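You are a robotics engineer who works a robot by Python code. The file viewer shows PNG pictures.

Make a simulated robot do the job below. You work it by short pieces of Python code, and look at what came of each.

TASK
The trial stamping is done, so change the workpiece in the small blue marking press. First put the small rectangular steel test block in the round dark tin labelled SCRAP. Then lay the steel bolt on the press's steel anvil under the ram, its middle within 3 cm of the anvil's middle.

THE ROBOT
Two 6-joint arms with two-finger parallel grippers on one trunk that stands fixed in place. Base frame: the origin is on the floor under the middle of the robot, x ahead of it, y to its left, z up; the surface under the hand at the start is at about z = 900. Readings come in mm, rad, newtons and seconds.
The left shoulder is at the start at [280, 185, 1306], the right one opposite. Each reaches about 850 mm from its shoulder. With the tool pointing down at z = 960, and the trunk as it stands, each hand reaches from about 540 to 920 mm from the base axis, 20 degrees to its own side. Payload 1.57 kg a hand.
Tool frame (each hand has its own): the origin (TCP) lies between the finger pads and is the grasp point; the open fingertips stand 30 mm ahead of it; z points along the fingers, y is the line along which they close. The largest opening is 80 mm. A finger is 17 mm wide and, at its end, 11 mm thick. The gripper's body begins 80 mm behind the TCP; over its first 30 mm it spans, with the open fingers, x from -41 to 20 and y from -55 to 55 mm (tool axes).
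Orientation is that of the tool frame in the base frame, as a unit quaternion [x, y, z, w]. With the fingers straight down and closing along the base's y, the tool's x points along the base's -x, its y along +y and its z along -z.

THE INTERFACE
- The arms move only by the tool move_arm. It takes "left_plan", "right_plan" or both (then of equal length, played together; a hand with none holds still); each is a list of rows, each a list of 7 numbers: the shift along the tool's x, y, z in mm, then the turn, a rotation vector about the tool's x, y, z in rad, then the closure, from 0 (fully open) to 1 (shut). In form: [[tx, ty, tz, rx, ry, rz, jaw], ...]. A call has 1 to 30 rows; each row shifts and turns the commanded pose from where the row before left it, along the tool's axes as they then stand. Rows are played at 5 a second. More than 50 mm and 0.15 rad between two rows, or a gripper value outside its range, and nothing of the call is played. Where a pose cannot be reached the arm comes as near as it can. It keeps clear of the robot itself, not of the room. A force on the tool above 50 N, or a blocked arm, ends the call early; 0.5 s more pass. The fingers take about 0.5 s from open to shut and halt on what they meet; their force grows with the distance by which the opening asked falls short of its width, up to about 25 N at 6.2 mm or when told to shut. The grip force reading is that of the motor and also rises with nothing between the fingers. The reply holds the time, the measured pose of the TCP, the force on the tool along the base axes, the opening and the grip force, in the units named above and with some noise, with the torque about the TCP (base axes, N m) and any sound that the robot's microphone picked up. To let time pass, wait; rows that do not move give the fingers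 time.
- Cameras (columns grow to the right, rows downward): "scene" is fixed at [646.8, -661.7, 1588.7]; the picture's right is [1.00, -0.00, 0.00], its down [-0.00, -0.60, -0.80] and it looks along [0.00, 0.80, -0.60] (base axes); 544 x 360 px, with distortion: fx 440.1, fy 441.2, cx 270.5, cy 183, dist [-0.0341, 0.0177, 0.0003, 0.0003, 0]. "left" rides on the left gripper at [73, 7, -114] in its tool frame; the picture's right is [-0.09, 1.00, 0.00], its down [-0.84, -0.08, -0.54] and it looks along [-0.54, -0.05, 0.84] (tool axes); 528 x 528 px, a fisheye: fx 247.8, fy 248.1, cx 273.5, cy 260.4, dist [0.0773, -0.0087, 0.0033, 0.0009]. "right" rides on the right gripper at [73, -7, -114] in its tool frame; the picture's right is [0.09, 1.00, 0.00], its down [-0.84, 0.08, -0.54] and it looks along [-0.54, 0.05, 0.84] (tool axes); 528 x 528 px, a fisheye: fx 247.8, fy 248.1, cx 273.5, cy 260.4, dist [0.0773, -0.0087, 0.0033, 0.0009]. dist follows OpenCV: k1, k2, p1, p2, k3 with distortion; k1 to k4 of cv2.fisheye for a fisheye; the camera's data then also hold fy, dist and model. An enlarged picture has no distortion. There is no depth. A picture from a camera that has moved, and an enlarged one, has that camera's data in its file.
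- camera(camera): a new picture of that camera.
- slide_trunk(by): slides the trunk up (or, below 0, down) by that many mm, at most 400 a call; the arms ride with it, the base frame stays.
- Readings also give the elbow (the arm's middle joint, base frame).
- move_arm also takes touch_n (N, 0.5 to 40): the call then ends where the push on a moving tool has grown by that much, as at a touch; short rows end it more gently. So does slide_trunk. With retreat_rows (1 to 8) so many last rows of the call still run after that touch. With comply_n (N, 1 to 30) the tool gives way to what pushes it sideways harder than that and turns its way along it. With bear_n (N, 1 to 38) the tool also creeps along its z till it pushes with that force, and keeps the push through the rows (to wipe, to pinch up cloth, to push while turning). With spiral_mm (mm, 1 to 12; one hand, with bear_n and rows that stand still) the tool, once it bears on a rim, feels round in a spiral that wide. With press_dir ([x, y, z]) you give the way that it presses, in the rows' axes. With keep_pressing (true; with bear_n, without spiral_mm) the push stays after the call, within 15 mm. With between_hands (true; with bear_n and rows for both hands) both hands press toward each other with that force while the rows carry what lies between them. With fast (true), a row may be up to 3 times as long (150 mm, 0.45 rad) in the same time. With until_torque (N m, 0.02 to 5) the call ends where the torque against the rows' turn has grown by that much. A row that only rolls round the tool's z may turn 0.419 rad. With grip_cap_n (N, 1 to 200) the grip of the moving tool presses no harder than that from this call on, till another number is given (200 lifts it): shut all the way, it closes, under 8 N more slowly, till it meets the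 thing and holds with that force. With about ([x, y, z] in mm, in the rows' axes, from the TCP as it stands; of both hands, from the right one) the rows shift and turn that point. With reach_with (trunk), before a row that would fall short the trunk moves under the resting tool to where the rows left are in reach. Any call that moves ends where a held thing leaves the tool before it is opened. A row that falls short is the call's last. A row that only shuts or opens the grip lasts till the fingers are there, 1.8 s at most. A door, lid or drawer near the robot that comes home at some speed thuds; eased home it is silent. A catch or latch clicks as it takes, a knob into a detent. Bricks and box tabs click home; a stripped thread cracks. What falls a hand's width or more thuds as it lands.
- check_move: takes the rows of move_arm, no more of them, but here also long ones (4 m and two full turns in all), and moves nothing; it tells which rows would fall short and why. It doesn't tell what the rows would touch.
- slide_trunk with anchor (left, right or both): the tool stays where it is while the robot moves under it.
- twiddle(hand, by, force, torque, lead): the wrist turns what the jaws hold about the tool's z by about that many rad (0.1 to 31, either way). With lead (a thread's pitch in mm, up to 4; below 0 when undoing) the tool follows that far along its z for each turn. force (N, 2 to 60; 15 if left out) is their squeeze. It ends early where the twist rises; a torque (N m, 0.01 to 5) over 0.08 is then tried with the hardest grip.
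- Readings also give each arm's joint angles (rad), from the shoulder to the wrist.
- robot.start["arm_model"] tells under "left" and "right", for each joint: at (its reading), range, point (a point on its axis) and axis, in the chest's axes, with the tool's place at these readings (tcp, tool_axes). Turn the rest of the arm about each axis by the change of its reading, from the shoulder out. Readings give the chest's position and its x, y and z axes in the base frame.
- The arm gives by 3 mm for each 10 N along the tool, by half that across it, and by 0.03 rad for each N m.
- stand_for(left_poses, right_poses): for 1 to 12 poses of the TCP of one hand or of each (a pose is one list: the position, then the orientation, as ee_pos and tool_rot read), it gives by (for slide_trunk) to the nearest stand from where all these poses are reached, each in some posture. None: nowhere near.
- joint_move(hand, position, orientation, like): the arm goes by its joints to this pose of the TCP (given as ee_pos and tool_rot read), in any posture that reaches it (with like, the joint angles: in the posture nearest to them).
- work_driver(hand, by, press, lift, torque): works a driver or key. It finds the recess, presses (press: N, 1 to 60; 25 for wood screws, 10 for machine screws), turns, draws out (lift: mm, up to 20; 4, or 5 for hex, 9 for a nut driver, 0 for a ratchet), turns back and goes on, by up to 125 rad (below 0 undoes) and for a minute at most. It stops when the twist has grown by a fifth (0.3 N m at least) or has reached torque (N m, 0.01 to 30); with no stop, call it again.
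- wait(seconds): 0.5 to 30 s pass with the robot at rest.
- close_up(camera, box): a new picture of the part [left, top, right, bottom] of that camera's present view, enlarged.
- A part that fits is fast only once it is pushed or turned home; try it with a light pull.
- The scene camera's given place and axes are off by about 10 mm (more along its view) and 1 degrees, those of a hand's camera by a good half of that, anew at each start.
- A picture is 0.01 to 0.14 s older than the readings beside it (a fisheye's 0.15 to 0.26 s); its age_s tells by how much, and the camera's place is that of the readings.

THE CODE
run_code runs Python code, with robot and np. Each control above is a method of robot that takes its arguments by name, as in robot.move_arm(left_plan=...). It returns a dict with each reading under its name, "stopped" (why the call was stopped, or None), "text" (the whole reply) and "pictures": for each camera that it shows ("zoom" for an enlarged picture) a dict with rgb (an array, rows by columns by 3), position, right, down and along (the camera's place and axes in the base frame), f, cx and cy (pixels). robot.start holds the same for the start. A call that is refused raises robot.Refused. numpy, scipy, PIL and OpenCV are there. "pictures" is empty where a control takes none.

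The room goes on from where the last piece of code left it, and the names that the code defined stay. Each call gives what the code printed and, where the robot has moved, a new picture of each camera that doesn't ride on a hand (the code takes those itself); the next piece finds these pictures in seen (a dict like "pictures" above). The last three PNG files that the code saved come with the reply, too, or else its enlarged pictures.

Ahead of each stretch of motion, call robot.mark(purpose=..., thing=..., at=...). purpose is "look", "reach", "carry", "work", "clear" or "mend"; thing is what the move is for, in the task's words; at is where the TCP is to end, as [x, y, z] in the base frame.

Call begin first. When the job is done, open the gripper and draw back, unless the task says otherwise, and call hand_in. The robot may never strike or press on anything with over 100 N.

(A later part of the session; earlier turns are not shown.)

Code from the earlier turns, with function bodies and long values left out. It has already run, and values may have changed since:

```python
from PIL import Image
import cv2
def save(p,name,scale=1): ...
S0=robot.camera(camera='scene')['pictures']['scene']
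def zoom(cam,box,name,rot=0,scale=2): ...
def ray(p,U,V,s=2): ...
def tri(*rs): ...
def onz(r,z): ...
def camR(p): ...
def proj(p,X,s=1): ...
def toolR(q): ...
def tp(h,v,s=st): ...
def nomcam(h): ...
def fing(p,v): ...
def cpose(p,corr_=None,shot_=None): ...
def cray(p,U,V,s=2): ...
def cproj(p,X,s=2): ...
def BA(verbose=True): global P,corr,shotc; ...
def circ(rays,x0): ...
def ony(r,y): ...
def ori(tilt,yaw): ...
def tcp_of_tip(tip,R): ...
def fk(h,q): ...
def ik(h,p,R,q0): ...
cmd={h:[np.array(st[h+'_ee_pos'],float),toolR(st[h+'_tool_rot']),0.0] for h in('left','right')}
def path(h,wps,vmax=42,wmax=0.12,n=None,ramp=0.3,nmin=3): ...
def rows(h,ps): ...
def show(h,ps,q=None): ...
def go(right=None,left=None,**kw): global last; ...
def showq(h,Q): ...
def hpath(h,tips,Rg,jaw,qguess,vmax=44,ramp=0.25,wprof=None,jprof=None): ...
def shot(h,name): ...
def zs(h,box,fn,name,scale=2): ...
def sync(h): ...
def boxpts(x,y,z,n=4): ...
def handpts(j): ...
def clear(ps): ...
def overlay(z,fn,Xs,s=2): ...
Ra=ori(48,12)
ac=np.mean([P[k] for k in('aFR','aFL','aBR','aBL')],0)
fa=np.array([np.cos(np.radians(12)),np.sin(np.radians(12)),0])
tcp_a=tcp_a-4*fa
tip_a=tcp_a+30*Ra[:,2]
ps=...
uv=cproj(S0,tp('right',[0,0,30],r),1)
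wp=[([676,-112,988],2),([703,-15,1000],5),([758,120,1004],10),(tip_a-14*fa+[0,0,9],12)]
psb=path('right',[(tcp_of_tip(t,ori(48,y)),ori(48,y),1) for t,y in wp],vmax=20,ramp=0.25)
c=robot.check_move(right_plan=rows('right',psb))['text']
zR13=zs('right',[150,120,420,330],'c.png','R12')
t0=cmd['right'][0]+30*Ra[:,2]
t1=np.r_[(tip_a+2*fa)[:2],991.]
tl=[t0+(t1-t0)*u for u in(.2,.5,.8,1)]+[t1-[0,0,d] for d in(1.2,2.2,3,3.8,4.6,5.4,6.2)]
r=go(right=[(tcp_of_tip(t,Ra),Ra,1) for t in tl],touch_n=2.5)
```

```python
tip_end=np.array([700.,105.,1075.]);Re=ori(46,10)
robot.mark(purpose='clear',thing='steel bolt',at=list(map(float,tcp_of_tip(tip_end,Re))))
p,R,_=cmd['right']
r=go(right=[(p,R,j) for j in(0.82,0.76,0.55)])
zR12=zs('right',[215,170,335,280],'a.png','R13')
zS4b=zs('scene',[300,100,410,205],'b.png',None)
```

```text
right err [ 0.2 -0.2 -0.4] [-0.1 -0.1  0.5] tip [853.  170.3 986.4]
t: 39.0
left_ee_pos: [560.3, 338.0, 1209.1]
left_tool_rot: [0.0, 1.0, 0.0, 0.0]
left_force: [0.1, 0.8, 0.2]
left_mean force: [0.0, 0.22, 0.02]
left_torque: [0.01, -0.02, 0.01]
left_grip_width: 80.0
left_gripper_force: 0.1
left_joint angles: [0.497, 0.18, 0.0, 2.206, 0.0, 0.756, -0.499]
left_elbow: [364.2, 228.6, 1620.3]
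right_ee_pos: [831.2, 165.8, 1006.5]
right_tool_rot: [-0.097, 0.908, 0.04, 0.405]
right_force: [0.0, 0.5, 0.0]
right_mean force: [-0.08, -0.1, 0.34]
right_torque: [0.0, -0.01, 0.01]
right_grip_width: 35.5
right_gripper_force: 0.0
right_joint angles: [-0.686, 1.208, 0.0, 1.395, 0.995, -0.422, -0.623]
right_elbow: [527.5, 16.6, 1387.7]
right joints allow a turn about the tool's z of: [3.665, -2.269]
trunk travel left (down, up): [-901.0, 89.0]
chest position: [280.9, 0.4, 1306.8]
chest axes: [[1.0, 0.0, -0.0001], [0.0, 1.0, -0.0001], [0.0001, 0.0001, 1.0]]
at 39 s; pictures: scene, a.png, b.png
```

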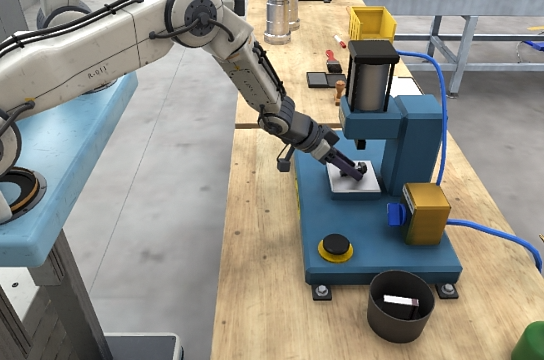

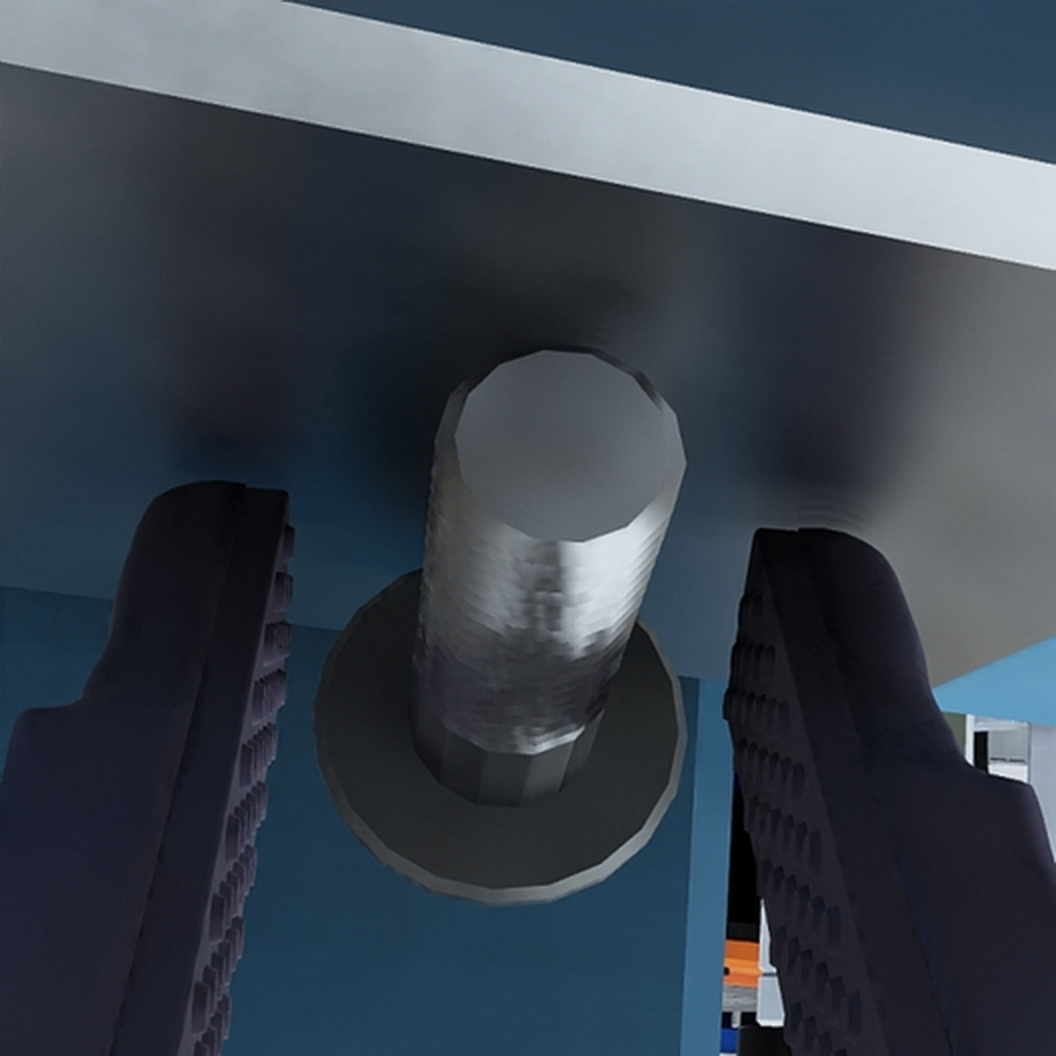

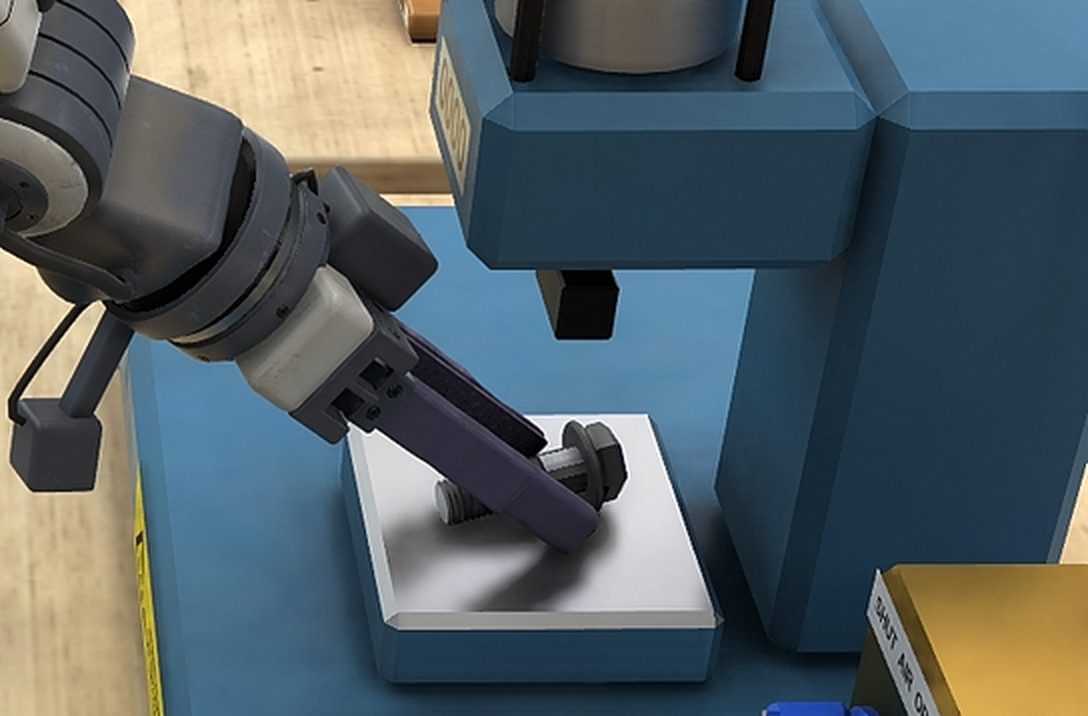

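```python
heldpts=None;held_w=0
p,R,_=cmd['right'];t0=p+30*R[:,2]
ps=path('right',[(tcp_of_tip(t0-45*fa+[0,0,26],Ra),Ra,0.4),(tcp_of_tip(tip_end,Re),Re,0)],vmax=30)
clear(ps)
c=robot.check_move(right_plan=rows('right',ps))['text'];assert 'every row is in reach' in c
r=go(right=ps)
uv=cproj(shot('right','R14'),ac,1)
zR14=zs('right',[int(uv[0]-65),int(uv[1]-60),int(uv[0]+65),int(uv[1]+60)],'a.png','R14');overlay(zR14,'a.png',[ac+[0,0,12]]+[P[k] for k in('aFR','aFL','aBR','aBL')])
zS14=zs('scene',[315,130,405,205],'b.png',None);overlay(zS14,'b.png',[ac+[0,0,12]])
zS15=zs('scene',[300,170,470,350],'c.png',None)
```

```text
[848. 170. 990.] {'head': 6, 'ram': 34, 'col': 58, 'anvil': 4, 'base': 30}
[834. 167. 998.] {'head': 16, 'ram': 39, 'anvil': 12, 'base': 39}
[ 811.  162. 1012.] {'head': 39, 'ram': 45, 'anvil': 26, 'base': 52}
[ 786.  153. 1026.] {'head': 53, 'ram': 55, 'anvil': 40}
[ 762.  143. 1040.] {'head': 60}
[ 738.  131. 1053.] {}
[ 717.  117. 1066.] {}
[ 704.  108. 1073.] {}
[ 700.  105. 1075.] {}
right err [ 0.1 -0.4  1. ] [0.4 0.1 0.5] tip [ 700.  105. 1076.]
t: 41.3
left_ee_pos: [560.3, 338.0, 1209.0]
left_tool_rot: [0.0, 1.0, 0.0, 0.0]
left_force: [0.4, 0.0, -0.8]
left_torque: [0.0, 0.0, 0.04]
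left_grip_width: 80.0
left_gripper_force: 0.0
left_joint angles: [0.499, 0.18, 0.0, 2.206, 0.0, 0.756, -0.499]
left_elbow: [364.2, 228.6, 1620.3]
right_ee_pos: [678.8, 100.9, 1096.8]
right_tool_rot: [-0.083, 0.917, 0.039, 0.389]
right_force: [0.4, 0.0, -0.6]
right_torque: [0.02, -0.01, -0.02]
right_grip_width: 78.4
right_gripper_force: 0.2
right_joint angles: [-0.815, 0.73, 0.0, 2.171, 0.813, -0.621, -0.236]
right_elbow: [448.6, -4.7, 1524.3]
right joints allow a turn about the tool's z of: [3.142, -2.793]
trunk travel left (down, up): [-901.0, 89.0]
chest position: [280.9, 0.4, 1306.8]
chest axes: [[1.0, 0.0, -0.0001], [0.0, 1.0, -0.0001], [0.0001, 0.0001, 1.0]]
at 41 s; pictures: scene, a.png, b.png, c.png
```

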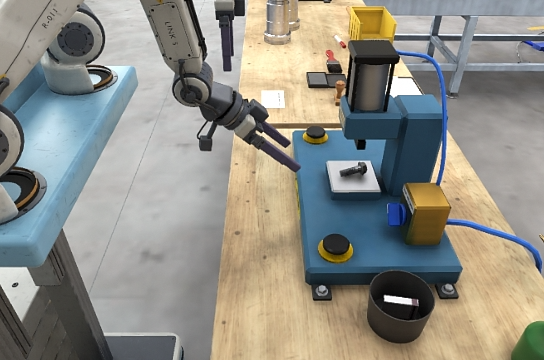

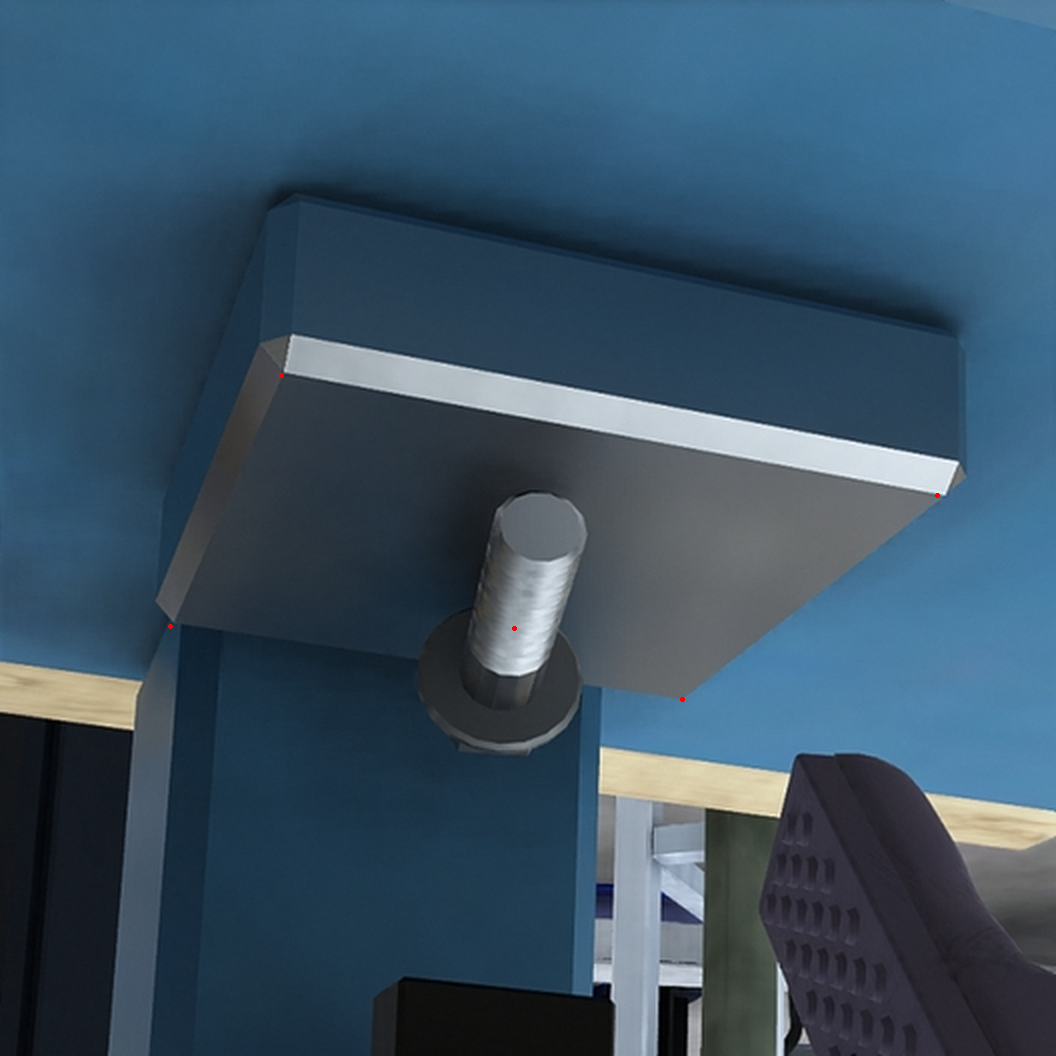

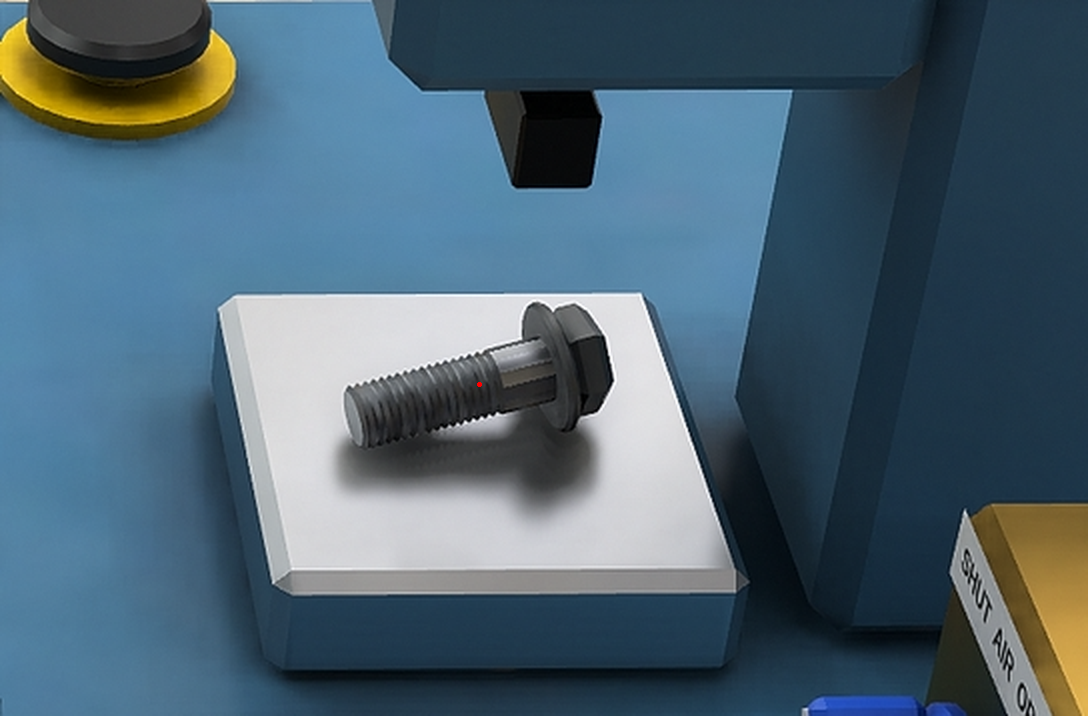

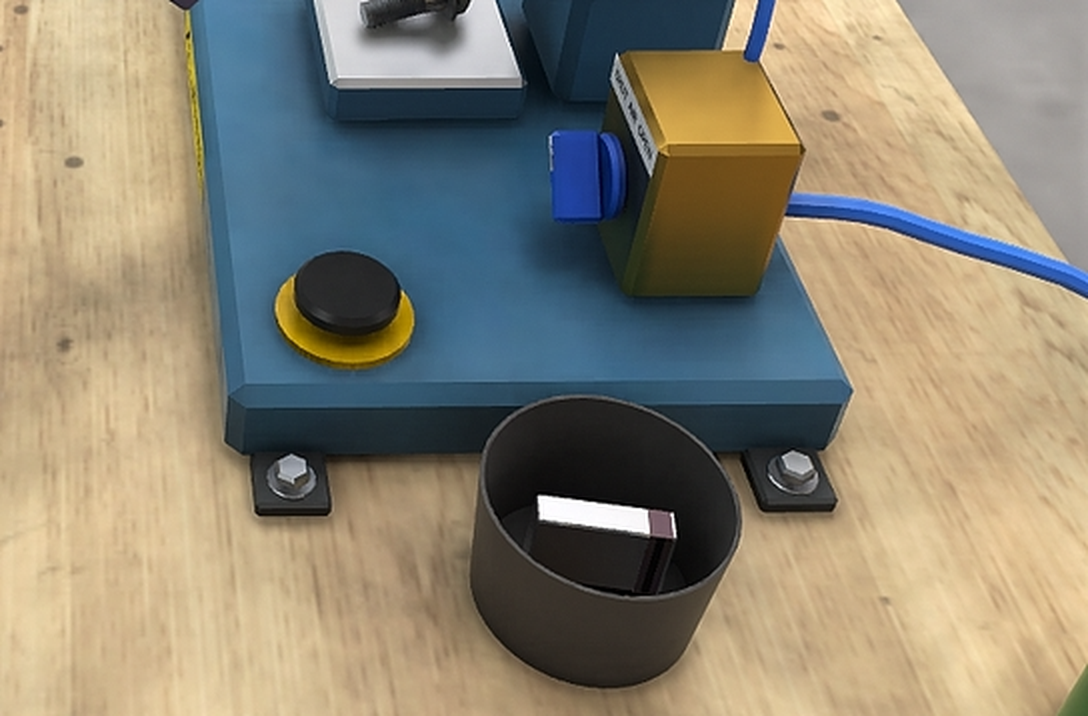

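```python
A=tri(cray(zR14,541,526),cray(zS14,355,416));B=tri(cray(zR14,499,680),cray(zS14,551,367));print(A,B)
u=(B[0]-A[0]);u/=np.linalg.norm(u);mid=A[0]+31*u;print(mid,'offset',np.linalg.norm((mid-ac)[:2]))
robot.wait(seconds=1.0)
zS16=zs('scene',[315,130,405,205],'b.png',None)
print((np.abs(cv2.GaussianBlur(zS16['rgb'],(5,5),0).astype(int)-cv2.GaussianBlur(zS14['rgb'],(5,5),0)).max(2)>30).sum())
Rz_=shot('right','R15');Image.fromarray(Rz_['rgb']).rotate(180).resize((1056,1056),Image.LANCZOS).save('a.png')
```

```text
(array([815.3, 164.7, 986.5]), array([0.3, 0.3])) (array([862.8, 173.9, 994.8]), array([0.2, 0.2]))
[845.3 170.5 991.7] offset 0.4216023234178289
0
at 42 s; pictures: scene, b.png, a.png
```

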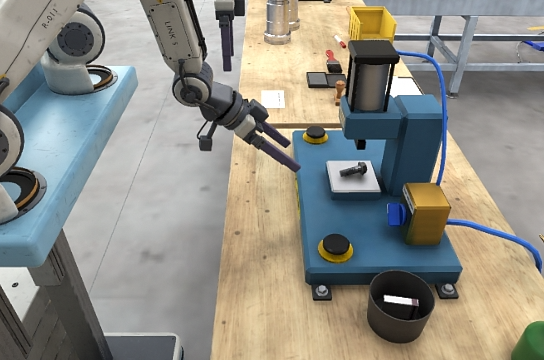

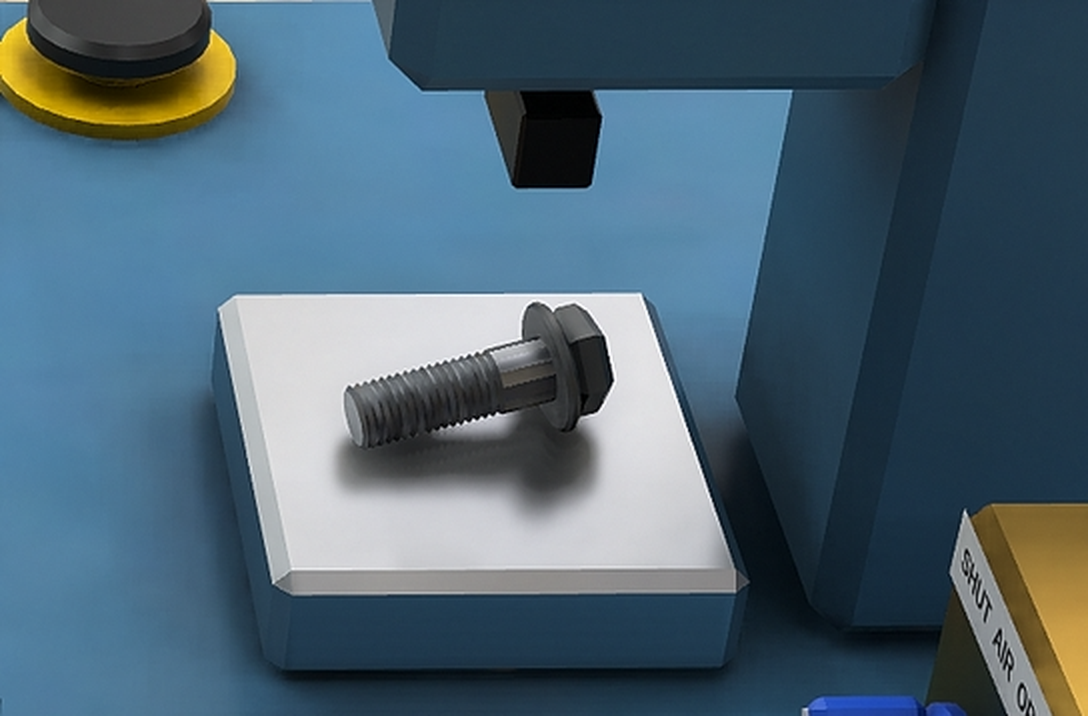

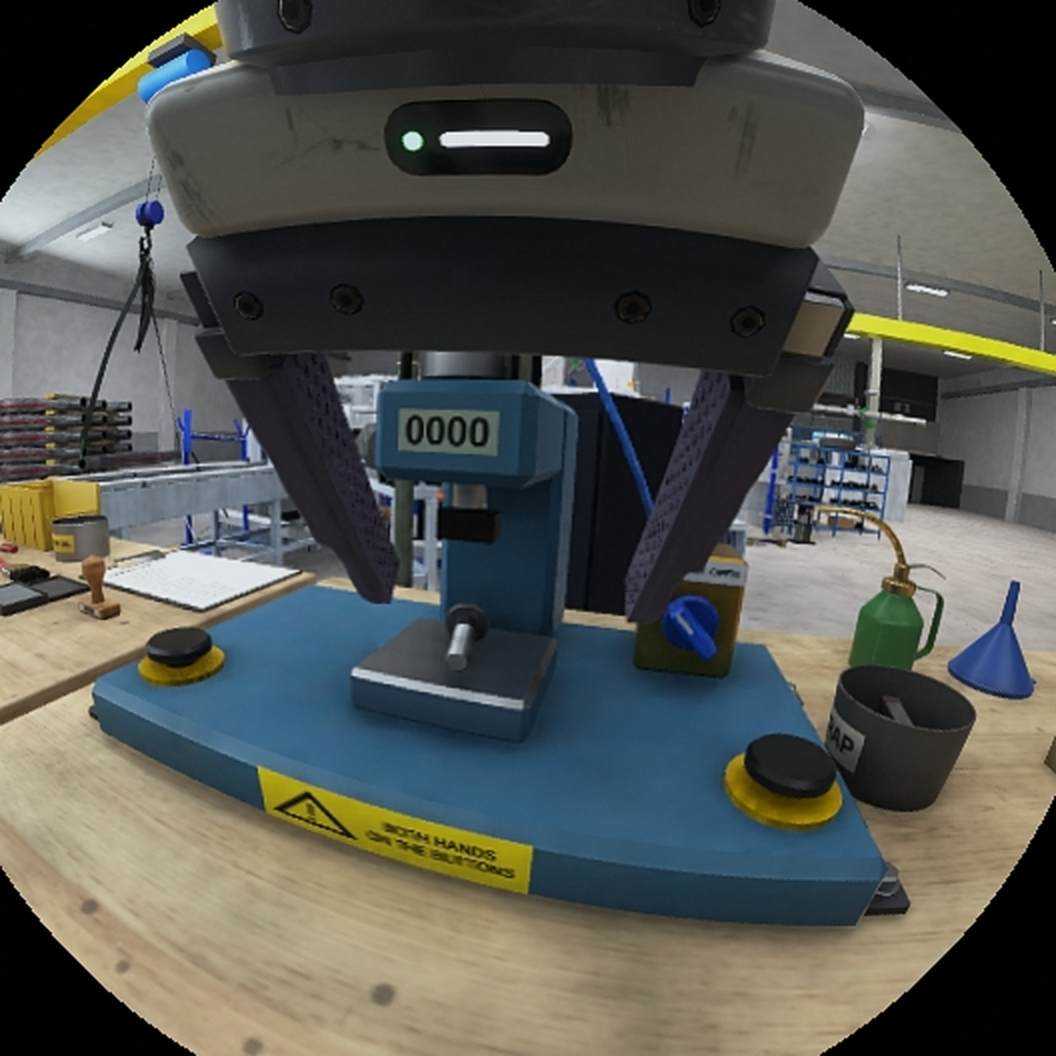

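Request:
hand_in()

```text
Handed in.
```

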